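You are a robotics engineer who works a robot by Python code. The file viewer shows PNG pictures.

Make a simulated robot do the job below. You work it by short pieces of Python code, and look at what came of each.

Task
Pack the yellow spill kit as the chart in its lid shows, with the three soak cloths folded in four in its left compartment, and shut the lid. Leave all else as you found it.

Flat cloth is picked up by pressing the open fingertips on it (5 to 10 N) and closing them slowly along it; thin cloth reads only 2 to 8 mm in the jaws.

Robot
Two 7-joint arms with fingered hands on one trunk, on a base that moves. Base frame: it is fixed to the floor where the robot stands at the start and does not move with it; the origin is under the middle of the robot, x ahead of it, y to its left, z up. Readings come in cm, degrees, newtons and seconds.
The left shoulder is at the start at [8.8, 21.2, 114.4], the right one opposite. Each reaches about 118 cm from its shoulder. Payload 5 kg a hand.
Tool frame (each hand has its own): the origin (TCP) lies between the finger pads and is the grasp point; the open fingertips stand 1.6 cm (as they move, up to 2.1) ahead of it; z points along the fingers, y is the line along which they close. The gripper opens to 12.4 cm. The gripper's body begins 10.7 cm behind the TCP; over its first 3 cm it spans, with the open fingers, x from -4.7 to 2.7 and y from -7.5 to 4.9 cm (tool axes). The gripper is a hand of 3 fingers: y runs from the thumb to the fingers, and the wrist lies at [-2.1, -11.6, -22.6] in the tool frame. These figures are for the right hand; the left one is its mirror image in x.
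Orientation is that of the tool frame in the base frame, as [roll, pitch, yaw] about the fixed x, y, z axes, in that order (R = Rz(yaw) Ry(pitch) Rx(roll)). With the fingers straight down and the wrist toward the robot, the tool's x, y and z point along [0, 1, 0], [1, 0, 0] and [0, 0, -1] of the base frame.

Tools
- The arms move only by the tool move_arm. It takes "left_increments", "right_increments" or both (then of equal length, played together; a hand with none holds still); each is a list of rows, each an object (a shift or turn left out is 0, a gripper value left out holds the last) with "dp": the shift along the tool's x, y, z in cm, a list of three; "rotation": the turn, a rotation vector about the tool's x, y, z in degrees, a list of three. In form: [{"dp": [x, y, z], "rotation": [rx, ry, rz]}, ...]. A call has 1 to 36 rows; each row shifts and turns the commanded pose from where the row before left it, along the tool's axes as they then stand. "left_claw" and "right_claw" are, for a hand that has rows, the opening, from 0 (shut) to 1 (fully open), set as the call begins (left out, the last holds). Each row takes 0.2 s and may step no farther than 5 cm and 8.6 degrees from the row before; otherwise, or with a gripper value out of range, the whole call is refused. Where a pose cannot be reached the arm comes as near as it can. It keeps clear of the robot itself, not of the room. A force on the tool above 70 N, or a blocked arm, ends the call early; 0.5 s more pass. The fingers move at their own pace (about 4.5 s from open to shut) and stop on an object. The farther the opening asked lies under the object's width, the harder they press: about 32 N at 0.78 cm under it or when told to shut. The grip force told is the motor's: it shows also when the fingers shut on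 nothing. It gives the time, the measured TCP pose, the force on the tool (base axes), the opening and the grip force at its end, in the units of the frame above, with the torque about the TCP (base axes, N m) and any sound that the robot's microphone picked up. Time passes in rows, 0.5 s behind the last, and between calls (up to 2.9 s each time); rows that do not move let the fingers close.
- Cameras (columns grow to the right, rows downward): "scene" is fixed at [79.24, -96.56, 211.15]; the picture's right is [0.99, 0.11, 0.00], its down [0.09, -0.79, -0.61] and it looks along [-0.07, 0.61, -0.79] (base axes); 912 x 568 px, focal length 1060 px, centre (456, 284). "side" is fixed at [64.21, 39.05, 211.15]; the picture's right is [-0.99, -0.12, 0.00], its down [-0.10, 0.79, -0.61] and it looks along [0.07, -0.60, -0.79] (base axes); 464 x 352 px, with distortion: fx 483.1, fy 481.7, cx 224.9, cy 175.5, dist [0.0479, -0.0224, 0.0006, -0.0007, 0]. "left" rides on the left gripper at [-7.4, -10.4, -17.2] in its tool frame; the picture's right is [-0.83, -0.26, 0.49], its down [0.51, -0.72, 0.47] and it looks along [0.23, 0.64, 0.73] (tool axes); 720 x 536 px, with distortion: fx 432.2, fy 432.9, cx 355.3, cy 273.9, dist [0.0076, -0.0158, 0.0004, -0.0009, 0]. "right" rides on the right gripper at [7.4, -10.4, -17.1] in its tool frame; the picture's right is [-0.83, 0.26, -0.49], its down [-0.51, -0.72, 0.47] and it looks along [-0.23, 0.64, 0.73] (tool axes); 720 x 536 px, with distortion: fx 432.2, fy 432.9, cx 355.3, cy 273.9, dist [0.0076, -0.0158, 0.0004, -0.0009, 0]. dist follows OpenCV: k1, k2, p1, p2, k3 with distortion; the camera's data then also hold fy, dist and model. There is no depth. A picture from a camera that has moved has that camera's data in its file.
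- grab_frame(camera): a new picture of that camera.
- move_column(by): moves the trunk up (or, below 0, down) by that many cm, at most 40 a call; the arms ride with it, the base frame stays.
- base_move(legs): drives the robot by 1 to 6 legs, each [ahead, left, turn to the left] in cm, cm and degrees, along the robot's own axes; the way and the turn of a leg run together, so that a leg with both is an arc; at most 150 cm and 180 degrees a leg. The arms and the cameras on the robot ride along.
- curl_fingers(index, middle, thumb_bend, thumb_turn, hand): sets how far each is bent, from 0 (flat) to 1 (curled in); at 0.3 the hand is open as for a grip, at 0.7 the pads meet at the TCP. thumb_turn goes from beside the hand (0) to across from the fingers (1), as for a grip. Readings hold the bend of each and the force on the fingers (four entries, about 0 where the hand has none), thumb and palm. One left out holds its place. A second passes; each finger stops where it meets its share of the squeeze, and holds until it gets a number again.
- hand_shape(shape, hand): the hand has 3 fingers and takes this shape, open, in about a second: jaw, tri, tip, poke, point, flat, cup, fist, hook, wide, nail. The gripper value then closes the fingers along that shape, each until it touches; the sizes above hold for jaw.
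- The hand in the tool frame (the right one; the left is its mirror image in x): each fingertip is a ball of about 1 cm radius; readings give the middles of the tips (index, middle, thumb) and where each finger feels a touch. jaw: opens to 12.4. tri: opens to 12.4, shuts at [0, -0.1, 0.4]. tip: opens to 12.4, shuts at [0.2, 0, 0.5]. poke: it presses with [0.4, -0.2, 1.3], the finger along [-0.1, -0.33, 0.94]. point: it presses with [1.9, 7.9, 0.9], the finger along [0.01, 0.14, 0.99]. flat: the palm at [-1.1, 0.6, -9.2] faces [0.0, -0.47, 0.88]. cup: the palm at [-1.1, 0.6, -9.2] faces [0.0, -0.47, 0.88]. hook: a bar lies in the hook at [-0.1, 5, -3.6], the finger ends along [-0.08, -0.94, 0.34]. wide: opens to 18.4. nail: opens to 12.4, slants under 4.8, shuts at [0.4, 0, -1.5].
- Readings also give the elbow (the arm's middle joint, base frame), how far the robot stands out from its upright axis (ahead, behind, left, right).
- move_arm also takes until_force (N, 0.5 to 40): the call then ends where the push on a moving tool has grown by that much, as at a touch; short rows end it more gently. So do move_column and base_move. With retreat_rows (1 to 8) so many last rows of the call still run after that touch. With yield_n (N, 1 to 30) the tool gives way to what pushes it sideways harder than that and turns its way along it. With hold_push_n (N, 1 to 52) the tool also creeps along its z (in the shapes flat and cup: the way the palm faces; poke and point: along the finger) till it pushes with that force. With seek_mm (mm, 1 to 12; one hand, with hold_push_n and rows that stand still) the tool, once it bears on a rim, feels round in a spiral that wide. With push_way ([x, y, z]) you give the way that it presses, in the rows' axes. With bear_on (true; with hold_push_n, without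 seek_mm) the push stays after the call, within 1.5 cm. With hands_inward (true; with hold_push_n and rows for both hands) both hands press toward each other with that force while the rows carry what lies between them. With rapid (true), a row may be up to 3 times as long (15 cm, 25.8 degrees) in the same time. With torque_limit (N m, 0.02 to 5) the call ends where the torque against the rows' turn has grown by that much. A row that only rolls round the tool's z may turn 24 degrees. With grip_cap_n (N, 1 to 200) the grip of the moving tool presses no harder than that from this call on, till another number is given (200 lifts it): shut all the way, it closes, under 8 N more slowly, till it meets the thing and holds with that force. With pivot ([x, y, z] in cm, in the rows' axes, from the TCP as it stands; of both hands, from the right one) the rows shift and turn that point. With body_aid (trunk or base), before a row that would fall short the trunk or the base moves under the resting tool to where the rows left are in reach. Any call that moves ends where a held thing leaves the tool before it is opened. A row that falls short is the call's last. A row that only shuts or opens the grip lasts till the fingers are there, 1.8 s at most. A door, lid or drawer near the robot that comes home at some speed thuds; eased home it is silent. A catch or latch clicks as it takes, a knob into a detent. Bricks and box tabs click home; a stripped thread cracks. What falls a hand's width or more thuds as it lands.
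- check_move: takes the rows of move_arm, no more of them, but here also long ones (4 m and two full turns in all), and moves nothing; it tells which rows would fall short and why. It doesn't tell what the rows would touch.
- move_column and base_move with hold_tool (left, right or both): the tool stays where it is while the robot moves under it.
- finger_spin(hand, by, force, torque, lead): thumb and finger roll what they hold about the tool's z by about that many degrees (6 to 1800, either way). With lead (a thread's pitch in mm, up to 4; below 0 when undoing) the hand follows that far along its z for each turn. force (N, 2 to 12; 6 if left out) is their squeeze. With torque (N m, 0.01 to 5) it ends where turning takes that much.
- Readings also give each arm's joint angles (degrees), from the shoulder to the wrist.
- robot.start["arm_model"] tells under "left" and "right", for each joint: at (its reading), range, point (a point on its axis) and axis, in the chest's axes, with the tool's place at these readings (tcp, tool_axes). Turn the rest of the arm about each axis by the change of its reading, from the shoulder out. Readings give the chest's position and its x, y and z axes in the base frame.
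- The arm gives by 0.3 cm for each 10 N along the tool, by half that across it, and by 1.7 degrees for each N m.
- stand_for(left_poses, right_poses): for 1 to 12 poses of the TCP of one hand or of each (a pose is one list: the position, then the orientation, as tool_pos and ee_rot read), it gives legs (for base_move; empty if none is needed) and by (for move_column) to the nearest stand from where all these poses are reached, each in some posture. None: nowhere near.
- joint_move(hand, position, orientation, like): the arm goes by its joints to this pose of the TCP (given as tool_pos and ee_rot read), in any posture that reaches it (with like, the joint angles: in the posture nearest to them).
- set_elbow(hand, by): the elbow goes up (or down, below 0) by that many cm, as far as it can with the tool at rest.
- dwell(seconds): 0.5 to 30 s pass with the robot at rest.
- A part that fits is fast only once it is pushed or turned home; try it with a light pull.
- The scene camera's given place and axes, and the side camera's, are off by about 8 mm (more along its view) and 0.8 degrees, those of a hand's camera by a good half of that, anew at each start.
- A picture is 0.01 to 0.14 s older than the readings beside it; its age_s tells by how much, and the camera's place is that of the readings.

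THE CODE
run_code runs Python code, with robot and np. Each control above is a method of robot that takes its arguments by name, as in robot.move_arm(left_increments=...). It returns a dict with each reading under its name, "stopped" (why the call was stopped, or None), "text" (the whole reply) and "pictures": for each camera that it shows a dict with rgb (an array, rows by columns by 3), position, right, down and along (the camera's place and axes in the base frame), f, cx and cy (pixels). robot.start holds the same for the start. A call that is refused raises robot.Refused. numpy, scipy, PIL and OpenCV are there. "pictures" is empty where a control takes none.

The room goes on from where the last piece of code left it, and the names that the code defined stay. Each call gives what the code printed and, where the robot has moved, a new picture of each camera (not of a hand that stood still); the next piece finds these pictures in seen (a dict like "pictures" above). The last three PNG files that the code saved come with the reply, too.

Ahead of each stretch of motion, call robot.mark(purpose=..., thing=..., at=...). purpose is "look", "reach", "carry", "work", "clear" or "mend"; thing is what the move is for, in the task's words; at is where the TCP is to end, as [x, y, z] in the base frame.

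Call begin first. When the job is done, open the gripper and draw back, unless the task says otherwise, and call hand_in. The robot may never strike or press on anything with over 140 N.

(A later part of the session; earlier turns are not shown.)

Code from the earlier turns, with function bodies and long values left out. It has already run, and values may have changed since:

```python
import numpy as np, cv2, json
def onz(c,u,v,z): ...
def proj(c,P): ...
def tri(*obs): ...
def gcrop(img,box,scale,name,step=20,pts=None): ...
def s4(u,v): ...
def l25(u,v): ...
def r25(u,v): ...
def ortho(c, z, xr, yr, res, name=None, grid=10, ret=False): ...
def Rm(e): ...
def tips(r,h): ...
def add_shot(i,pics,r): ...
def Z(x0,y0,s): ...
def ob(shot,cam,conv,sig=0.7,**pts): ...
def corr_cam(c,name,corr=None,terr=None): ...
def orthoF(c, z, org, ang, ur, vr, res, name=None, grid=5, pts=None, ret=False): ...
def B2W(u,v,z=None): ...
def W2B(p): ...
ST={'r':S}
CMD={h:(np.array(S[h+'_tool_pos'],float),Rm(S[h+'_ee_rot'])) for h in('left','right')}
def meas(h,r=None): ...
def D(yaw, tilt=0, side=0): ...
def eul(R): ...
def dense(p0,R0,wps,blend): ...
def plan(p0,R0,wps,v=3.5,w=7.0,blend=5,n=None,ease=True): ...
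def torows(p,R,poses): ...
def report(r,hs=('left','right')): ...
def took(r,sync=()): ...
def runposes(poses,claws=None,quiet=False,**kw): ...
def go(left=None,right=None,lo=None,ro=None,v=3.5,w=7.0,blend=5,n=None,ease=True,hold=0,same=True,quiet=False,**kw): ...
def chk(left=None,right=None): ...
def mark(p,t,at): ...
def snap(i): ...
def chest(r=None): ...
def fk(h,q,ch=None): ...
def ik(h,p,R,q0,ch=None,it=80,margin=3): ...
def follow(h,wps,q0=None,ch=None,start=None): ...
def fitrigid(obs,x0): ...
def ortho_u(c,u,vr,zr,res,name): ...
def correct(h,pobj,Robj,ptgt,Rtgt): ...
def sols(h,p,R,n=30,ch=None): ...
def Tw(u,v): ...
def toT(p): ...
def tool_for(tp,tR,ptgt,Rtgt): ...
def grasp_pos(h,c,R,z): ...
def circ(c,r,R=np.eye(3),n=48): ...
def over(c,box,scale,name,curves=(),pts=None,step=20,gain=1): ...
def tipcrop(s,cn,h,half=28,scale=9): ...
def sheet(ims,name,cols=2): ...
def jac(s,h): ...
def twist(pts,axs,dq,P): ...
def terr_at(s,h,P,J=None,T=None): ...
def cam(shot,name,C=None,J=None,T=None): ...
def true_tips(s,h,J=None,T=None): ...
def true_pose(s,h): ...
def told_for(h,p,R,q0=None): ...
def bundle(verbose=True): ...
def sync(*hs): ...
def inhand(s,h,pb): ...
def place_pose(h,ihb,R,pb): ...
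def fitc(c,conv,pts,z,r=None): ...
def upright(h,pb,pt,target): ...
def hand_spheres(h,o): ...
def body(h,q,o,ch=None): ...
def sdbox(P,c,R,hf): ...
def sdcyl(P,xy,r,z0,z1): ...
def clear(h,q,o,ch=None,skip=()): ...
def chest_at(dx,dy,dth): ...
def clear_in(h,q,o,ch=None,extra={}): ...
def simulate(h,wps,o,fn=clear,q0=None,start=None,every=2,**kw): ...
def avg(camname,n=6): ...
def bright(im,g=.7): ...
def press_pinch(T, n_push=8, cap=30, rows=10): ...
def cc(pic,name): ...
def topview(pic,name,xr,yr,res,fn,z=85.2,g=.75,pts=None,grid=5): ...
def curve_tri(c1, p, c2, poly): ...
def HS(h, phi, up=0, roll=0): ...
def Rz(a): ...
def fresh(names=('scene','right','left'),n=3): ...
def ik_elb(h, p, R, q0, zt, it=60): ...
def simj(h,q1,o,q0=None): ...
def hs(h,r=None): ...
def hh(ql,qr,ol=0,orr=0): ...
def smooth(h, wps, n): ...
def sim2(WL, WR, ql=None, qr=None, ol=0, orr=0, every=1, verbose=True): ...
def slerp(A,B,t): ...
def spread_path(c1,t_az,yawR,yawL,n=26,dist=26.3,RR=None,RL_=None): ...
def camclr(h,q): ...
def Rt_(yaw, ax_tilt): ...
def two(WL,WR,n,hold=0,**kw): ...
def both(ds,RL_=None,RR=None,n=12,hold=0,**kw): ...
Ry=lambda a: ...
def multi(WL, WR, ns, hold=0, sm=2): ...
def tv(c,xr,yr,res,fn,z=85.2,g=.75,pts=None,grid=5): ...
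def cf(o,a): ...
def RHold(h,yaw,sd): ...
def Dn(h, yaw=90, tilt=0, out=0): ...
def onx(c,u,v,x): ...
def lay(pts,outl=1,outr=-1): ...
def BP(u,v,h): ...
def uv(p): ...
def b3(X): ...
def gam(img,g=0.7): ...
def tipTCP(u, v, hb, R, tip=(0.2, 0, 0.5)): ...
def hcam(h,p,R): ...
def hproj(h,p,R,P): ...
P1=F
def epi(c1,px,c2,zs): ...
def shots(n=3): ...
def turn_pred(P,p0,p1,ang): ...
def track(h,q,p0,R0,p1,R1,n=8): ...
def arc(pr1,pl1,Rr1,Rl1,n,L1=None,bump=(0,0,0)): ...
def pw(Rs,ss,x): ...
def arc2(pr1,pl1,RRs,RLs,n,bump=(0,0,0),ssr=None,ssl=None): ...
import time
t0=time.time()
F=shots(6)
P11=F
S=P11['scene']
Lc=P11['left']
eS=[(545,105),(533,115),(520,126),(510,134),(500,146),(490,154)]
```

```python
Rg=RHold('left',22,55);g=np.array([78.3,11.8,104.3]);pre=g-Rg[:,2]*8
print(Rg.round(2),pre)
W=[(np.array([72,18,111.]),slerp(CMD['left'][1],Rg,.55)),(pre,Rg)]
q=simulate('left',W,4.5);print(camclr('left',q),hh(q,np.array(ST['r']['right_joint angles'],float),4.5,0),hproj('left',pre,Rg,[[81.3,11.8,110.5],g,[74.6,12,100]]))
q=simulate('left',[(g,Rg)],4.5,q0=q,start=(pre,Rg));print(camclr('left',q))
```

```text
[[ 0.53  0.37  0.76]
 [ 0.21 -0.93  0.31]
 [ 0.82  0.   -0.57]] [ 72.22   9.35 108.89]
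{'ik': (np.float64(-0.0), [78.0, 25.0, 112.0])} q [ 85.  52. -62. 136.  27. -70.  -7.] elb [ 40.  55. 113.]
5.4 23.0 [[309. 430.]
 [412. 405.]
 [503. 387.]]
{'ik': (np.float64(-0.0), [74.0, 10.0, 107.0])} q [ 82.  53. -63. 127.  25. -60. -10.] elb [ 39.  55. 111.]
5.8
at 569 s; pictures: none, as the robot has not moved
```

```python
qr=np.array(ST['r']['right_joint angles'],float)
for phi,up in [(0,-25),(-10,-25),(-10,-45),(5,-45)]:
    Rg=HS('left',phi,up);g=np.array([78.3,11.8,104.3]);pre=g-Rg[:,2]*8
    W=[(np.array([72,19,111.]),slerp(CMD['left'][1],Rg,.5)),(pre,Rg)]
    q=simulate('left',W,4.5);print(phi,up,camclr('left',q),hh(q,qr,4.5,0),hproj('left',pre,Rg,[[81.3,11.8,110.5],g,[74.6,12,100]]).tolist())
    q=simulate('left',[(g,Rg)],4.5,q0=q,start=(pre,Rg));print(camclr('left',q))
    print(robot.check_move(left_increments=torows(*CMD['left'],plan(*CMD['left'],W+[(g,Rg)],3.5,7,3)))['text'][:250])
```

```text
{'ik': (np.float64(-0.0), [78.0, 25.0, 112.0])} q [  48.   12.  -38.  131.  -48. -112.  120.] elb [32. 27. 85.]
0 -25 9.5 25.2 [[514.0, 353.0], [412.0, 405.0], [326.0, 435.0]]
{'ik': (np.float64(-0.0), [73.0, 12.0, 107.0])} q [  49.   12.  -35.  121.  -44. -104.  125.] elb [34. 27. 85.]
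9.7
every row is in reach
left fingertips at the last pose, as now bent (base frame): [[79.5, 15.2, 104.6], [78.5, 15.2, 102.3], [79.1, 8.7, 103.8]]
{'ik': (np.float64(-0.0), [78.0, 25.0, 112.0])} q [  45.   18.  -34.  136.  -36. -104.  119.] elb [30. 32. 85.]
-10 -25 9.9 25.2 [[509.0, 346.0], [412.0, 405.0], [328.0, 445.0]]
{'ik': (np.float64(-0.0), [74.0, 13.0, 107.0])} q [ 48.  17. -34. 125. -35. -97. 124.] elb [32. 31. 85.]
10.1
every row is in reach
left fingertips at the last pose, as now bent (base frame): [[80.1, 15.1, 104.5], [79.0, 15.3, 102.3], [78.5, 8.7, 103.7]]
{'ik': (np.float64(-0.0), [78.0, 25.0, 112.0])} q [  50.   -5.  -19.  131.  -44. -112.   82.] elb [35. 14. 85.]
-10 -45 9.5 19.4 [[493.0, 335.0], [412.0, 405.0], [342.0, 451.0]]
{'ik': (np.float64(-0.0), [75.0, 12.0, 108.0])} q [  48.   -5.  -18.  122.  -42. -103.   89.] elb [33. 14. 85.]
10.1
every row is in reach
left fingertips at the last pose, as now bent (base frame): [[80.2, 15.1, 104.2], [78.5, 15.3, 102.4], [78.5, 8.8, 103.6]]
{'ik': (np.float64(-0.0), [78.0, 25.0, 112.0])} q [  50.  -14.  -20.  124.  -64. -112.   87.] elb [34.  6. 87.]
5 -45 9.5 20.1 [[500.0, 346.0], [412.0, 405.0], [338.0, 437.0]]
{'ik': (np.float64(-0.0), [75.0, 11.0, 108.0])} q [  49.  -13.  -17.  115.  -59. -105.   95.] elb [33.  7. 86.]
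10.0
every row is in reach
left fingertips at the last pose, as now bent (base frame): [[79.4, 15.3, 104.2], [77.6, 15.2, 102.5], [79.3, 8.8, 103.6]]
at 569 s; pictures: scene, side
```

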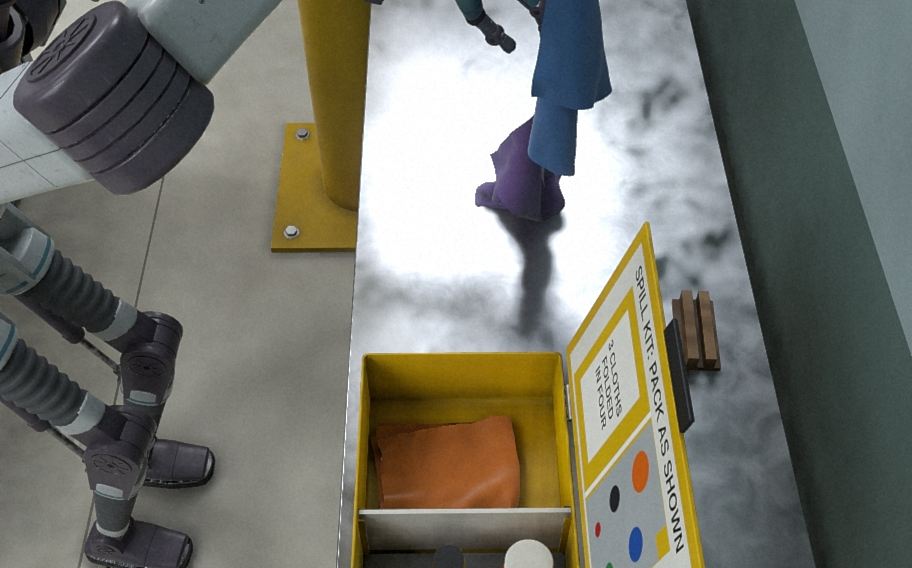

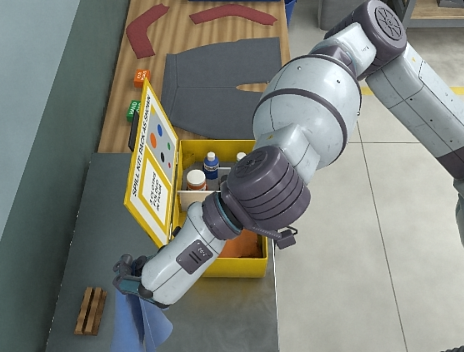

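```python
Rg=RHold('left',20,68);g=np.array([78.6,11.8,104.0]);pre=g-Rg[:,2]*7
W=[(np.array([72,18,110.]),slerp(CMD['left'][1],Rg,.55)),(pre,Rg)]
q=simulate('left',W,4.5);print(camclr('left',q))
mark('mend','purple soak cloth',g)
go(left=W,lo=5)
F=shots(3);P12=F
gcrop(gam(F['left']['rgb'],.6),(250,100,720,536),2.2,'a2.png',step=25)
gcrop(gam(F['scene']['rgb'],.45),(420,60,600,240),5.5,'a1.png',step=10)
print(tips(ST['r'],'left').round(1))
```

```text
{'ik': (np.float64(-0.0), [78.0, 25.0, 112.0])} q [ 78.  53. -65. 138.   7. -65.  -9.] elb [ 37.  55. 109.]
5.8
left pos [ 72.92   9.76 106.31] rot [-178.7  -67.7   19.3] F [ 0.7  0.5 -1. ] T [-0.07 -0.08 -0.12] open 4.84 grip 0.0 elb [ 37.  55. 110.] q [ 78.  53. -66. 137.   7. -65.  -9.]
  | left joints allow a turn about the tool's z of: [210.0, -240.0]
  off target left [ 0.42  0.18 -0.31]
[[ 74.2   6.6 105.3]
 [ 75.2   6.8 107.6]
 [ 72.   13.3 106.2]]
at 572 s; pictures: scene, left, side, a2.png, a1.png
```

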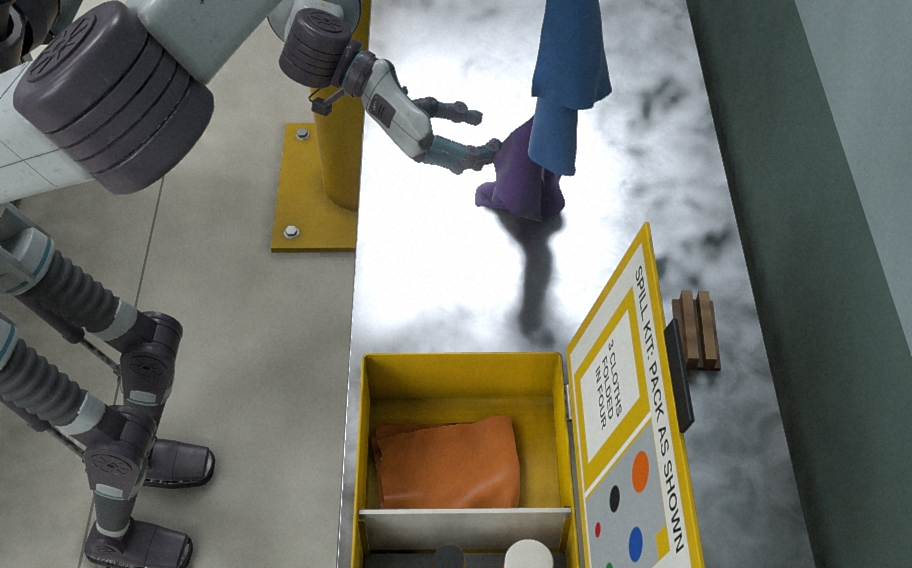

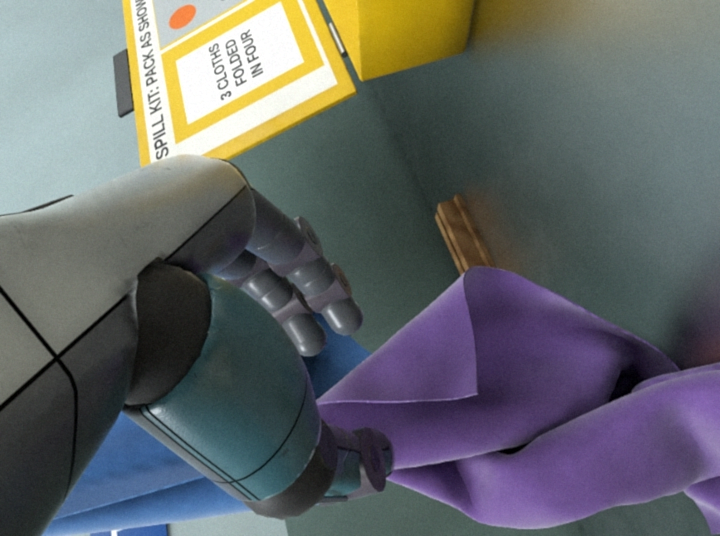

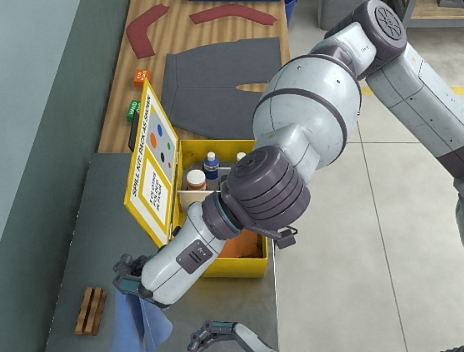

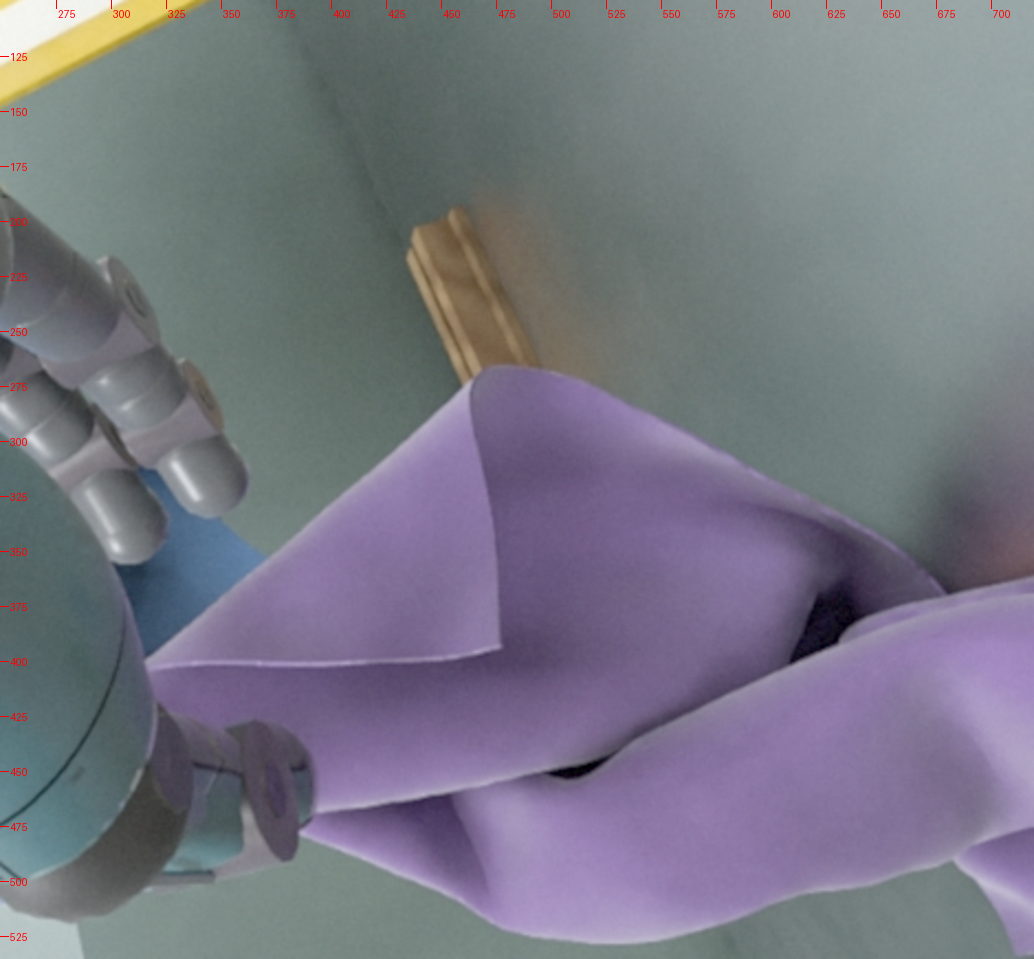

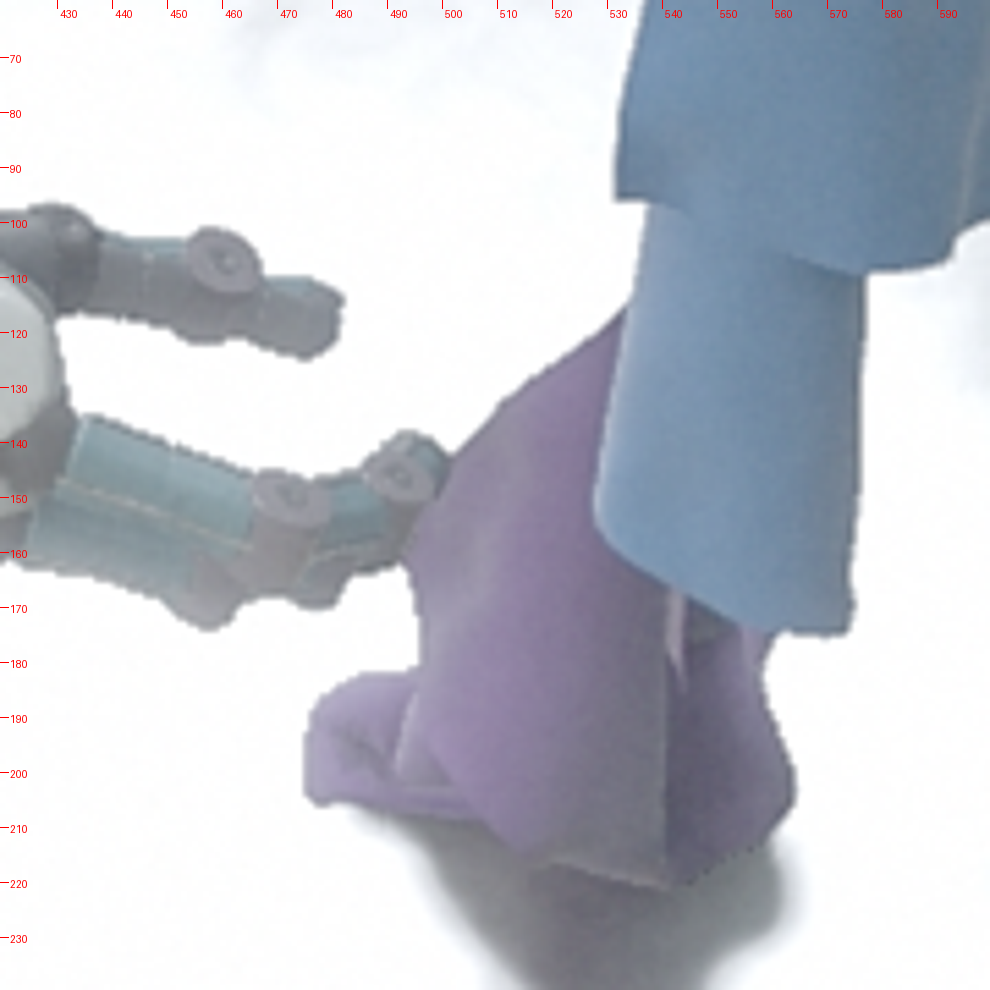

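```python
g=np.array([77.6,10.7,103.9])
go(left=[(g,Rg)],v=1.2,quiet=True)
go(left=[],n=9,lo=0,grip_cap_n=200);hs('left')
F=shots(2);P12=F
gcrop(gam(F['left']['rgb'],.6),(250,100,720,536),2.2,'a2.png',step=25)
gcrop(gam(F['scene']['rgb'],.45),(420,60,600,240),5.5,'a1.png',step=10)
```

```text
left pos [ 78.03  11.   103.51] rot [-179.   -67.6   19.6] F [ 0.4  0.6 -1.3] T [-0.08 -0.17 -0.14] open 0.0 grip 31.7 elb [ 37.  55. 109.] q [ 78.  52. -66. 129.   6. -58.  -9.]
  | left joints allow a turn about the tool's z of: [210.0, -250.0]
  off target left [ 0.43  0.3  -0.39]
left open 0.0 grip 31.7 tips [[-0.91, 0.48, 0.62], [1.83, 0.12, 0.58], [0.08, -0.89, 0.43]] d 1.7 2.03 [0.0, 0.0, 0.0, 0.1, 0.1, 0.0]
at 578 s; pictures: scene, left, side, a2.png, a1.png
```

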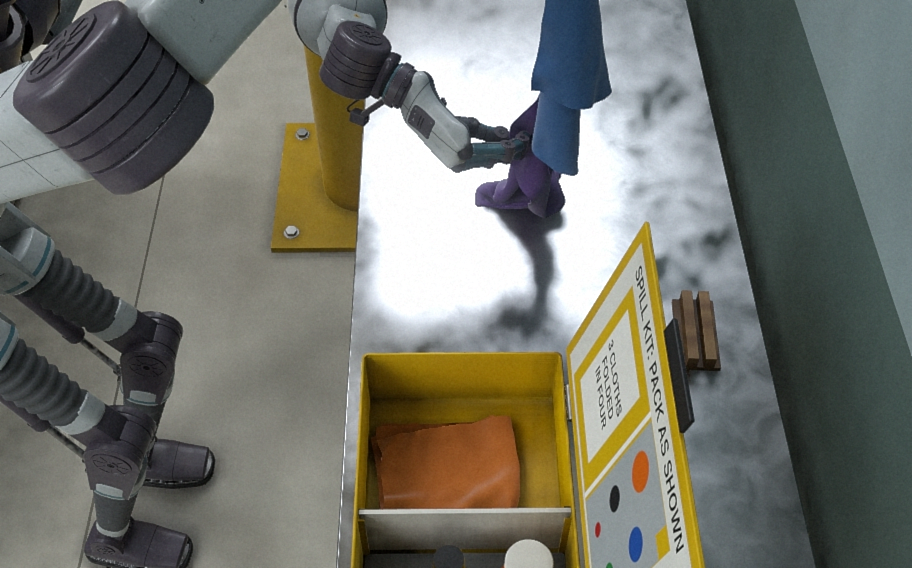

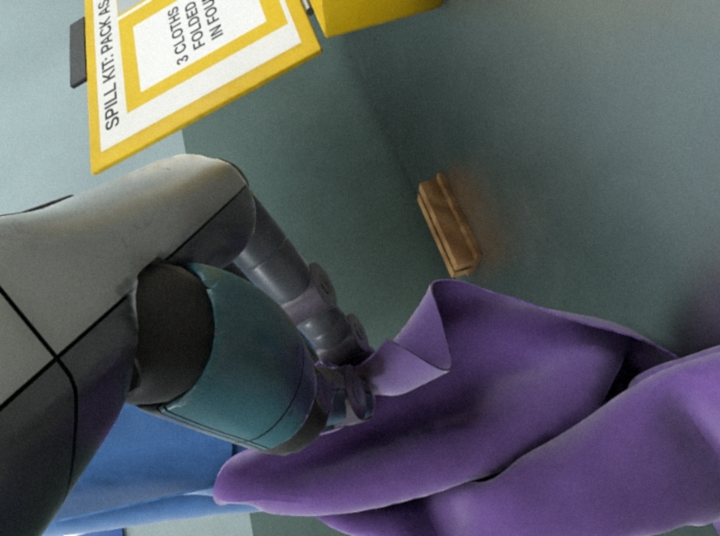

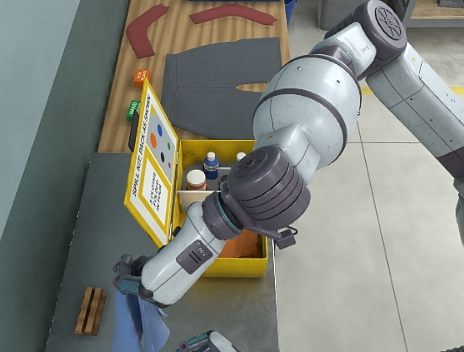

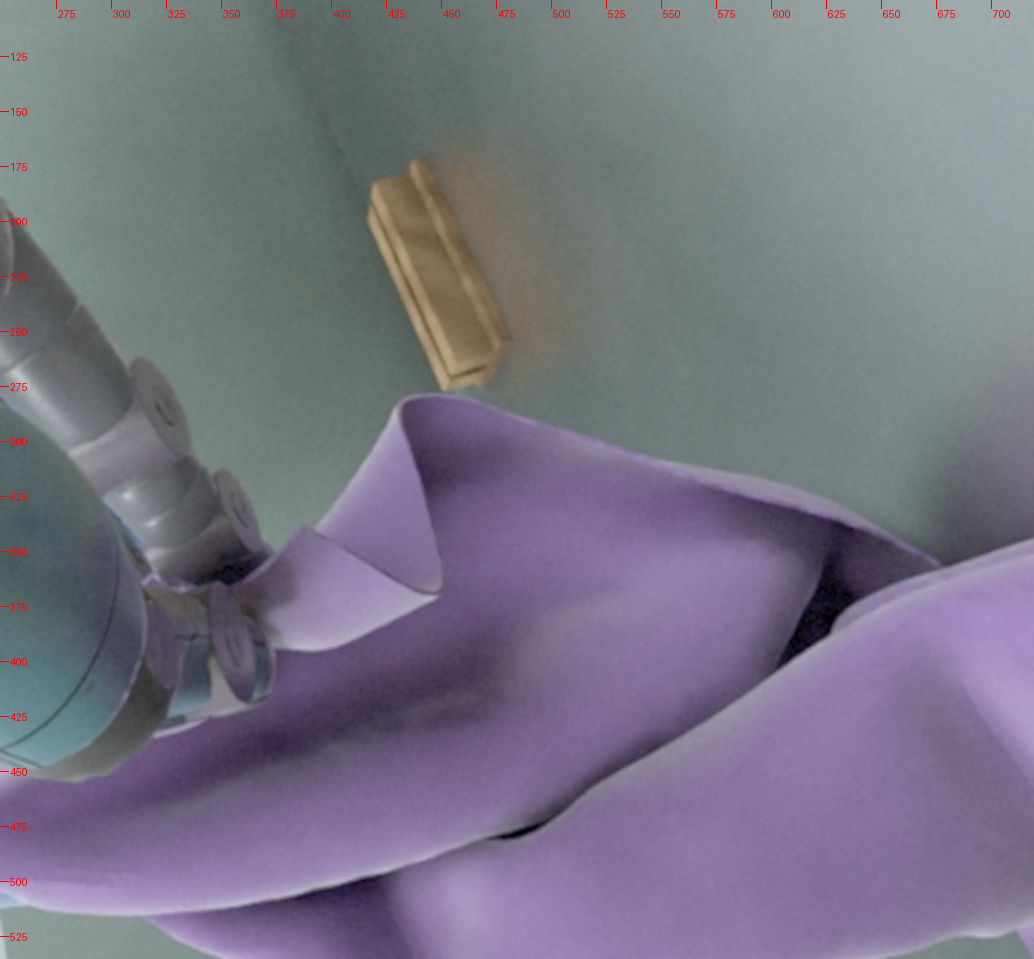

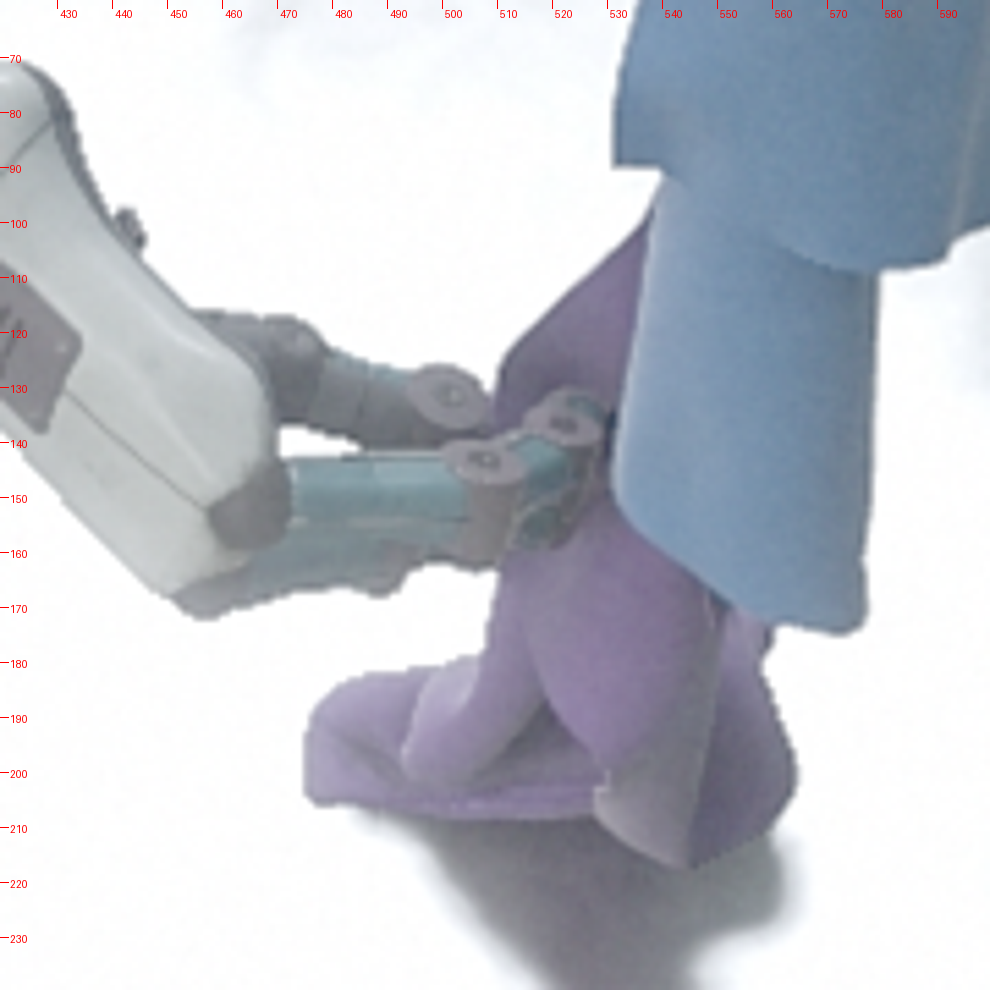

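```python
pl,Rl=CMD['left'];pr,Rr=CMD['right'];d=(pl-pr)/np.linalg.norm(pl-pr)
mark('mend','purple soak cloth',pl+d*8)
r=go(left=[(pl+d*8,Rl)],v=.4,ease=False,until_force=10);hs('left');hs('right');print(r['right_ft_force'],np.linalg.norm(meas('left',r)[0]-meas('right',r)[0]))
F=shots(3);P13=F
gcrop(gam(F['left']['rgb'],.6),(0,300,500,536),2.2,'a2.png',step=25)
gcrop(gam(F['scene']['rgb'],.45),(440,40,620,240),5.5,'a1.png',step=10)
```

```text
left pos [77.01 11.69 95.9 ] rot [-178.6  -68.    19.1] F [ 1.3 -0.2  9. ] T [ 0.09 -0.11 -0.14] open 0.0 grip 32.6 elb [ 35.  55. 106.] q [ 70.  53. -68. 127.  -4. -53.  -5.]
  | left joints allow a turn about the tool's z of: [200.0, -240.0]
  off target left [ 0.24  0.29 -0.07]
left open 0.0 grip 32.6 tips [[-0.91, 0.48, 0.62], [1.83, 0.12, 0.58], [0.08, -0.89, 0.43]] d 1.7 2.03 [0.0, 0.0, 0.0, 0.0, 0.1, 0.0]
right open 0.0 grip 30.4 tips [[1.2, 1.7, 0.89], [-1.38, -0.65, 0.01], [0.58, 0.27, -0.03]] d 1.81 2.17 [0.1, 0.1, 0.0, 0.1, 0.0, 0.0]
[-2.7, 0.8, -10.5] 49.77610772248066
at 583 s; pictures: scene, left, side, a2.png, a1.png
```

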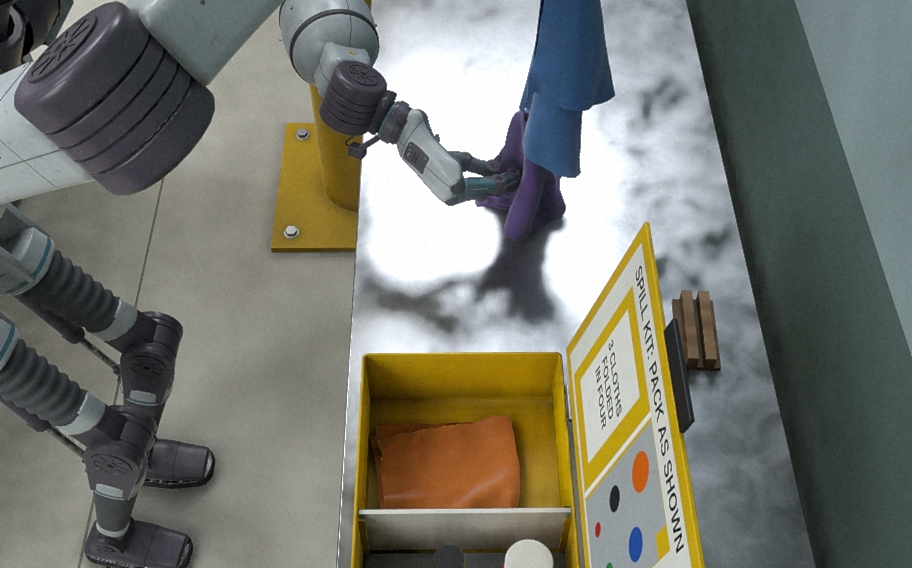

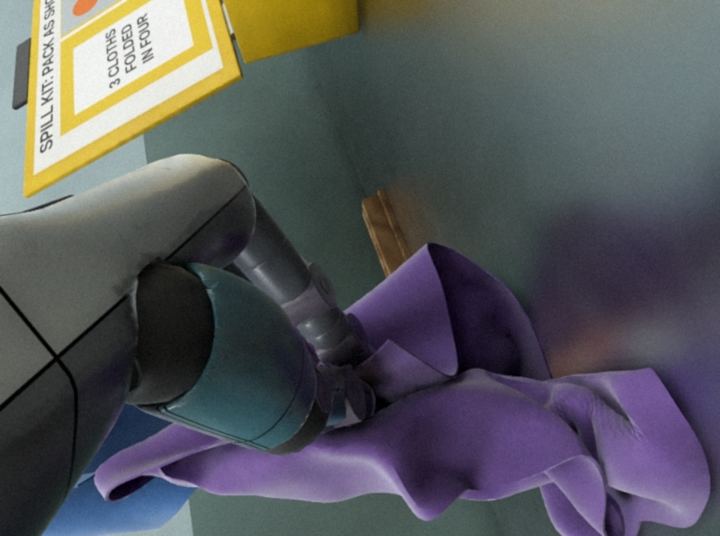

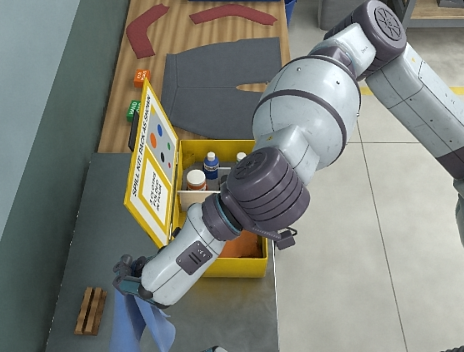

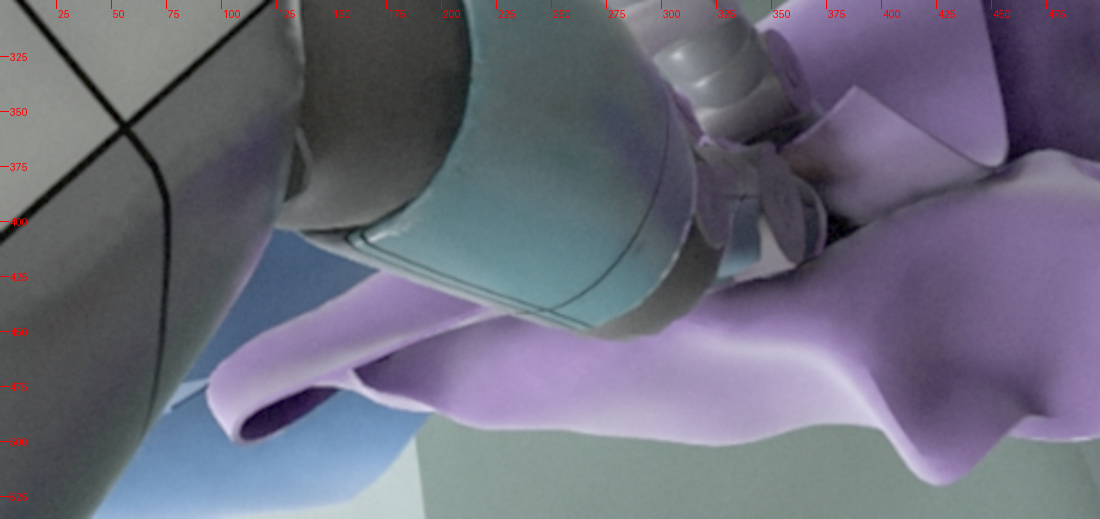

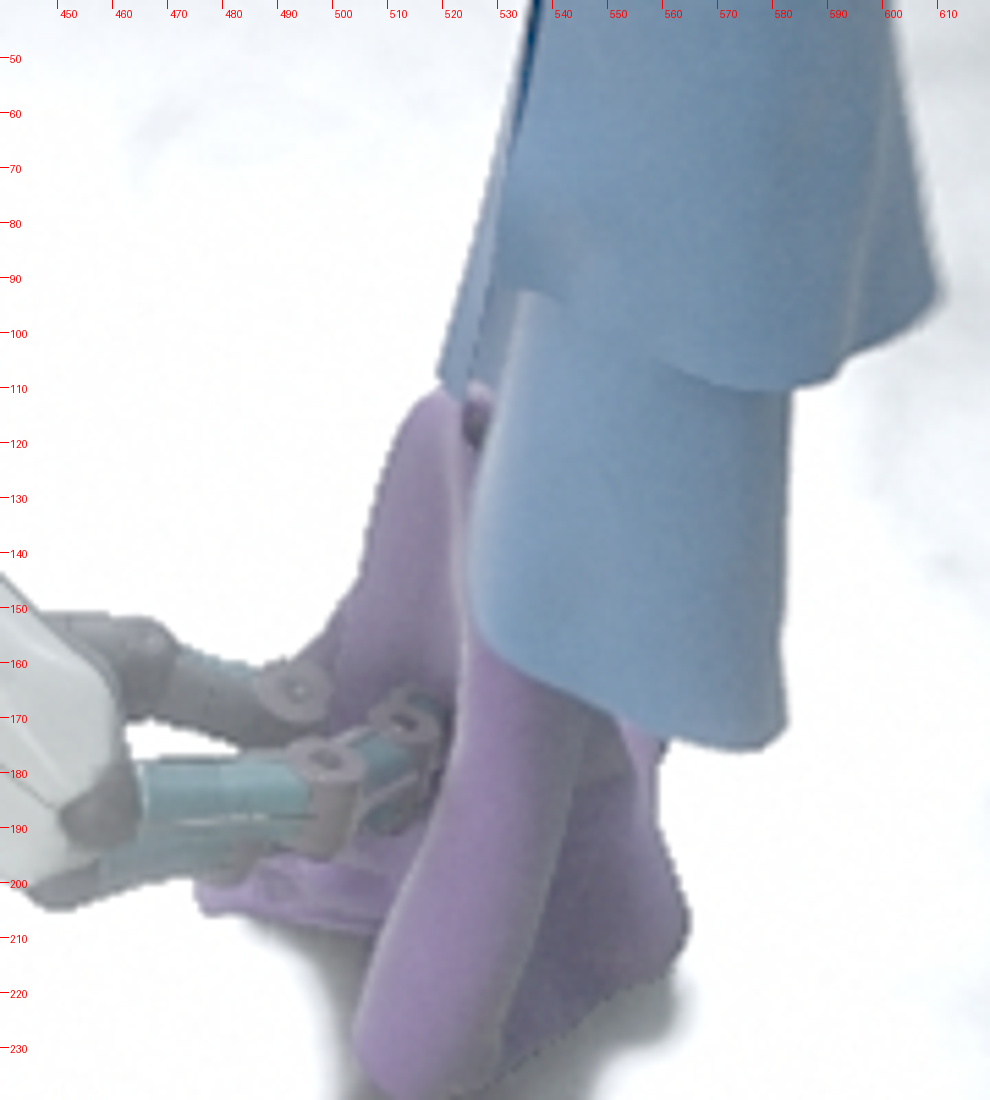

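```python
pl,Rl=CMD['left'];pr,Rr=CMD['right'];d=(pr-pl)/np.linalg.norm(pl-pr)
mark('mend','blue soak cloth',pr+d*8)
last=0
for step in (2.5,2.0,1.5):
    pr,Rr=CMD['right']
    r=go(right=[(pr+d*step,Rr)],v=.5,ease=False,quiet=True,grip_cap_n=200)
    f=np.linalg.norm(r['left_ft_force']);print(r['stopped'],round(f,1),np.linalg.norm(meas('left',r)[0]-meas('right',r)[0]).round(2));hs('left');hs('right')
    if r['stopped'] or f<last or f>45: break
    last=f
F=shots(2);P13=F
gcrop(gam(F['left']['rgb'],.6),(0,300,500,536),2.2,'a2.png',step=25)
gcrop(gam(F['scene']['rgb'],.45),(440,20,620,240),5,'a1.png',step=10)
```

```text
None 23.1 51.27
left open 0.0 grip 32.3 tips [[-0.91, 0.48, 0.62], [1.63, 0.17, 0.51], [0.08, -0.89, 0.43]] d 1.7 1.88 [0.0, 0.0, 0.0, 0.0, 0.0, 0.0]
right open 0.0 grip 32.2 tips [[1.29, 1.7, 0.88], [-1.47, -0.73, -0.15], [0.58, 0.27, -0.03]] d 1.84 2.28 [0.1, 0.0, 0.0, 0.1, 0.0, 0.0]
None 34.4 52.24
left open 0.0 grip 32.0 tips [[-0.91, 0.48, 0.62], [1.63, 0.17, 0.51], [0.08, -0.89, 0.43]] d 1.7 1.88 [0.0, 0.1, 0.0, 0.0, 0.0, 0.1]
right open 0.0 grip 31.9 tips [[1.29, 1.7, 0.88], [-1.31, -0.51, 0.2], [0.64, 0.26, 0.05]] d 1.78 2.1 [0.1, 0.0, 0.1, 0.0, 0.0, 0.0]
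None 42.9 52.98
left open 0.0 grip 32.3 tips [[-0.83, 0.5, 0.65], [1.58, 0.29, 0.51], [0.08, -0.89, 0.43]] d 1.68 1.91 [0.0, 0.0, 0.0, 0.1, 0.0, 0.0]
right open 0.0 grip 32.0 tips [[1.29, 1.7, 0.88], [-1.29, -0.61, -0.01], [0.81, 0.1, 0.14]] d 1.83 2.22 [0.0, 0.0, 0.1, 0.1, 0.1, 0.1]
at 588 s; pictures: scene, right, left, side, a2.png, a1.png
```

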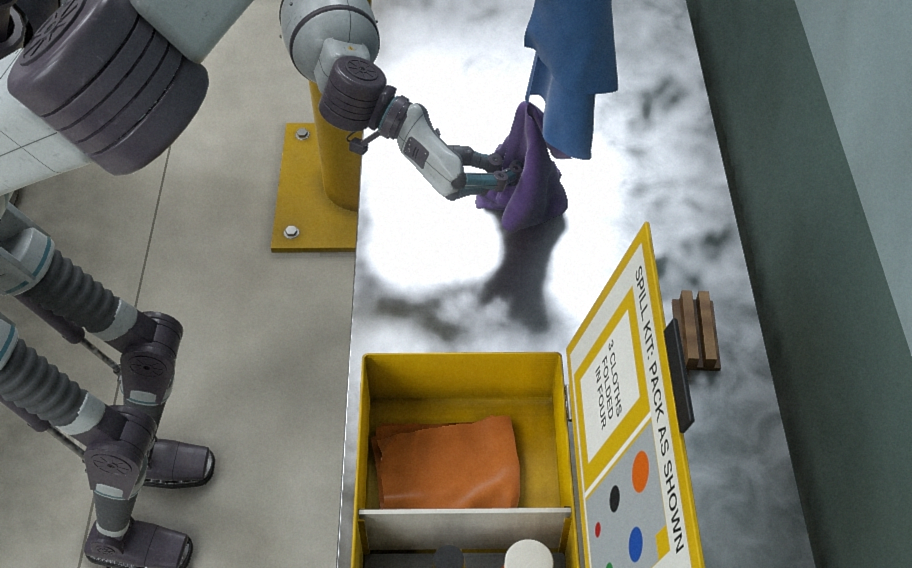

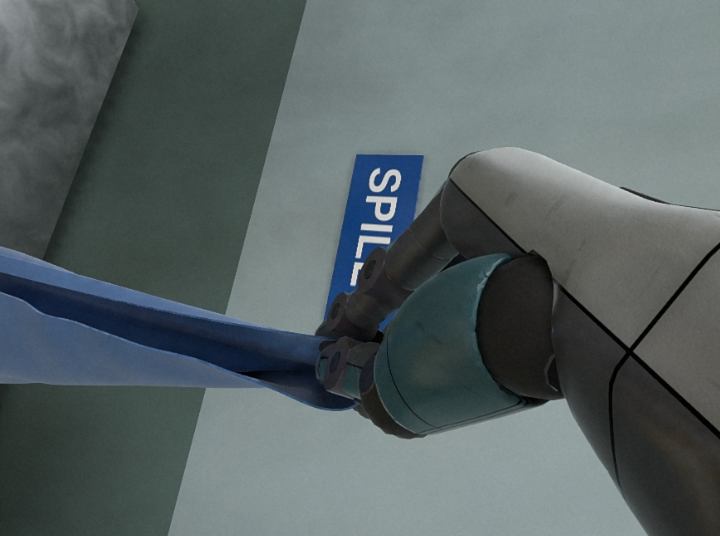

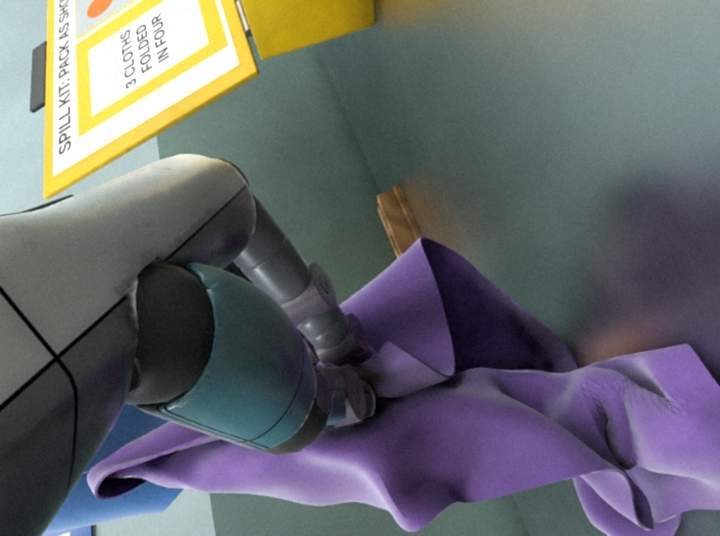

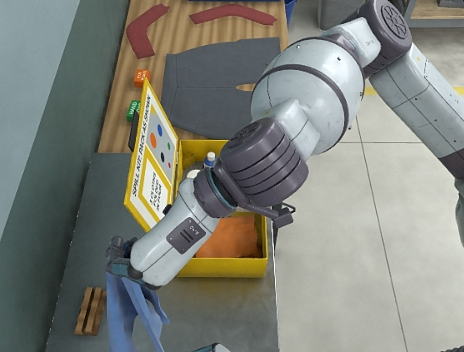

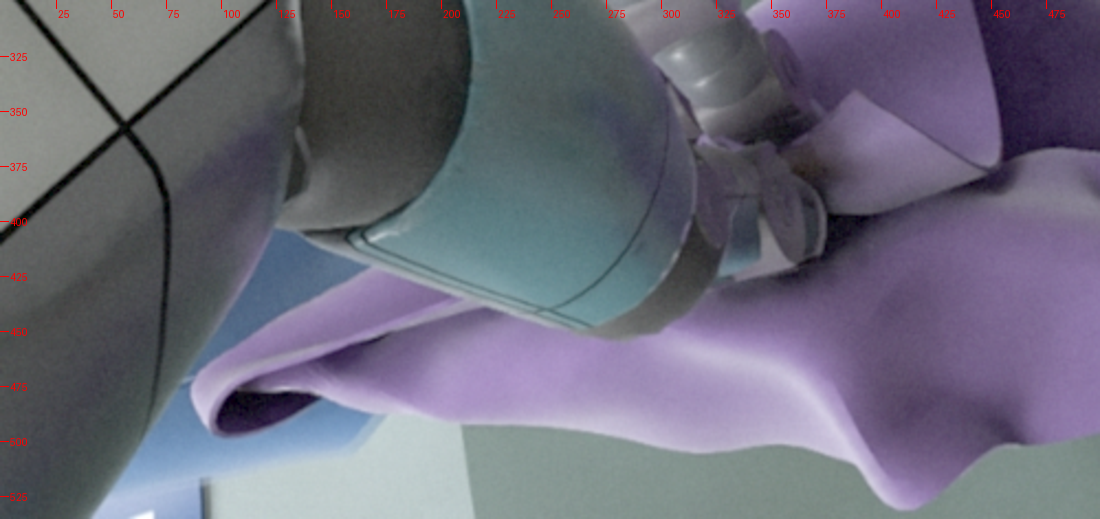

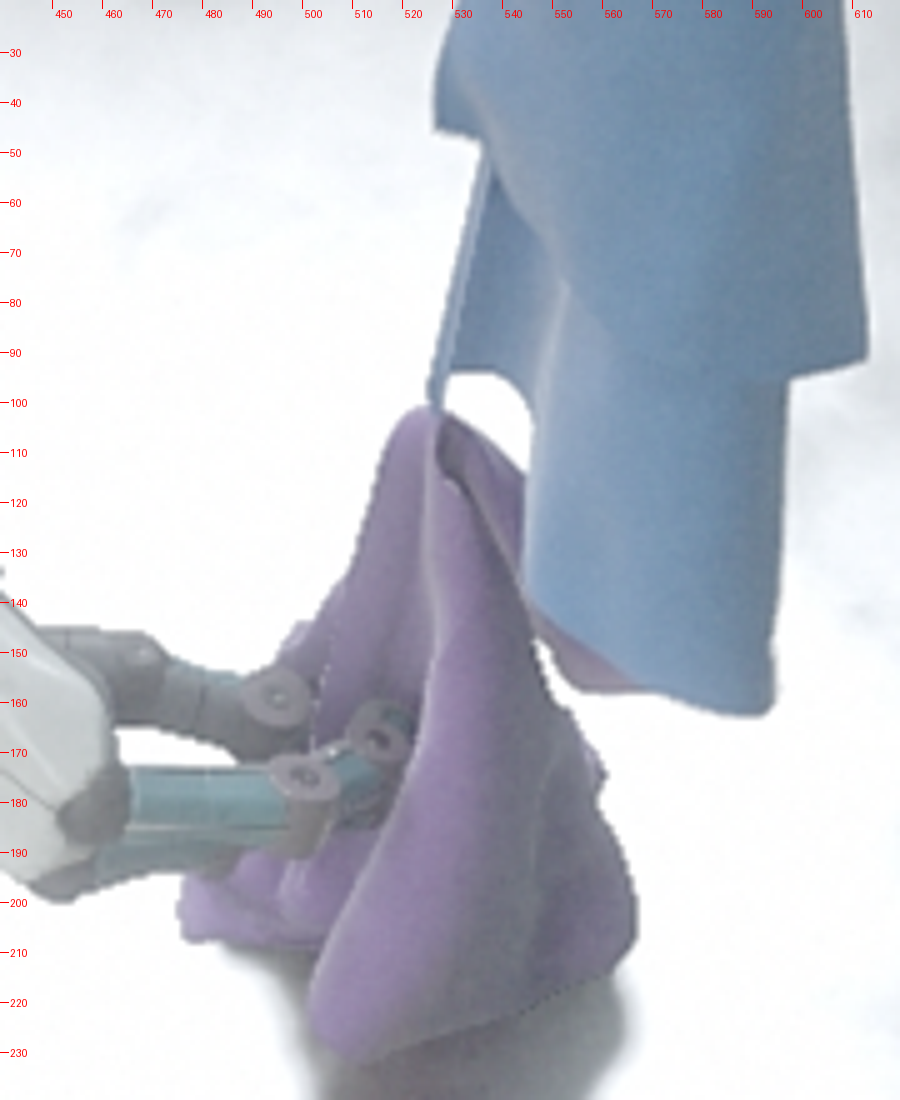

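```python
last=40
for step in (1.5,1.5):
    pr,Rr=CMD['right']
    r=go(right=[(pr+d*step,Rr)],v=.5,ease=False,quiet=True)
    f=np.linalg.norm(r['left_ft_force']);print(r['stopped'],round(f,1),np.linalg.norm(meas('left',r)[0]-meas('right',r)[0]).round(2),r['right_ft_force']);hs('left');hs('right')
    if r['stopped'] or f<last or f>56: break
    last=f
F=shots(3);P13=F
gcrop(gam(F['left']['rgb'],.6),(0,300,500,536),2.2,'a2.png',step=25)
gcrop(gam(F['scene']['rgb'],.45),(480,50,580,150),10,'a1.png',step=10)
```

```text
None 40.1 54.68 [-5.9, 3.4, -41.5]
left open 0.0 grip 32.4 tips [[-0.83, 0.5, 0.65], [1.58, 0.29, 0.51], [0.08, -0.89, 0.43]] d 1.68 1.91 [0.0, 0.1, 0.0, 0.0, 0.1, 0.1]
right open 0.0 grip 32.2 tips [[1.14, 1.66, 0.79], [-1.48, -1.02, -0.24], [1.12, -0.13, 0.14]] d 1.9 2.77 [0.0, 0.0, 0.1, 0.0, 0.1, 0.0]
None 1.1 59.13 [-2.3, 0.0, -0.6]
left open 0.0 grip 31.7 tips [[-0.83, 0.5, 0.65], [1.6, 0.26, 0.51], [0.08, -0.89, 0.43]] d 1.68 1.91 [0.0, 0.0, 0.0, 0.1, 0.1, 0.1]
right open 0.0 grip 8.2 tips [[0.86, 0.69, 0.61], [-1.56, 0.22, 0.35], [0.0, -0.61, 0.26]] d 1.6 1.77 [0.1, 0.0, 0.0, 0.0, 0.0, 0.1]
at 592 s; pictures: scene, right, left, side, a2.png, a1.png
```

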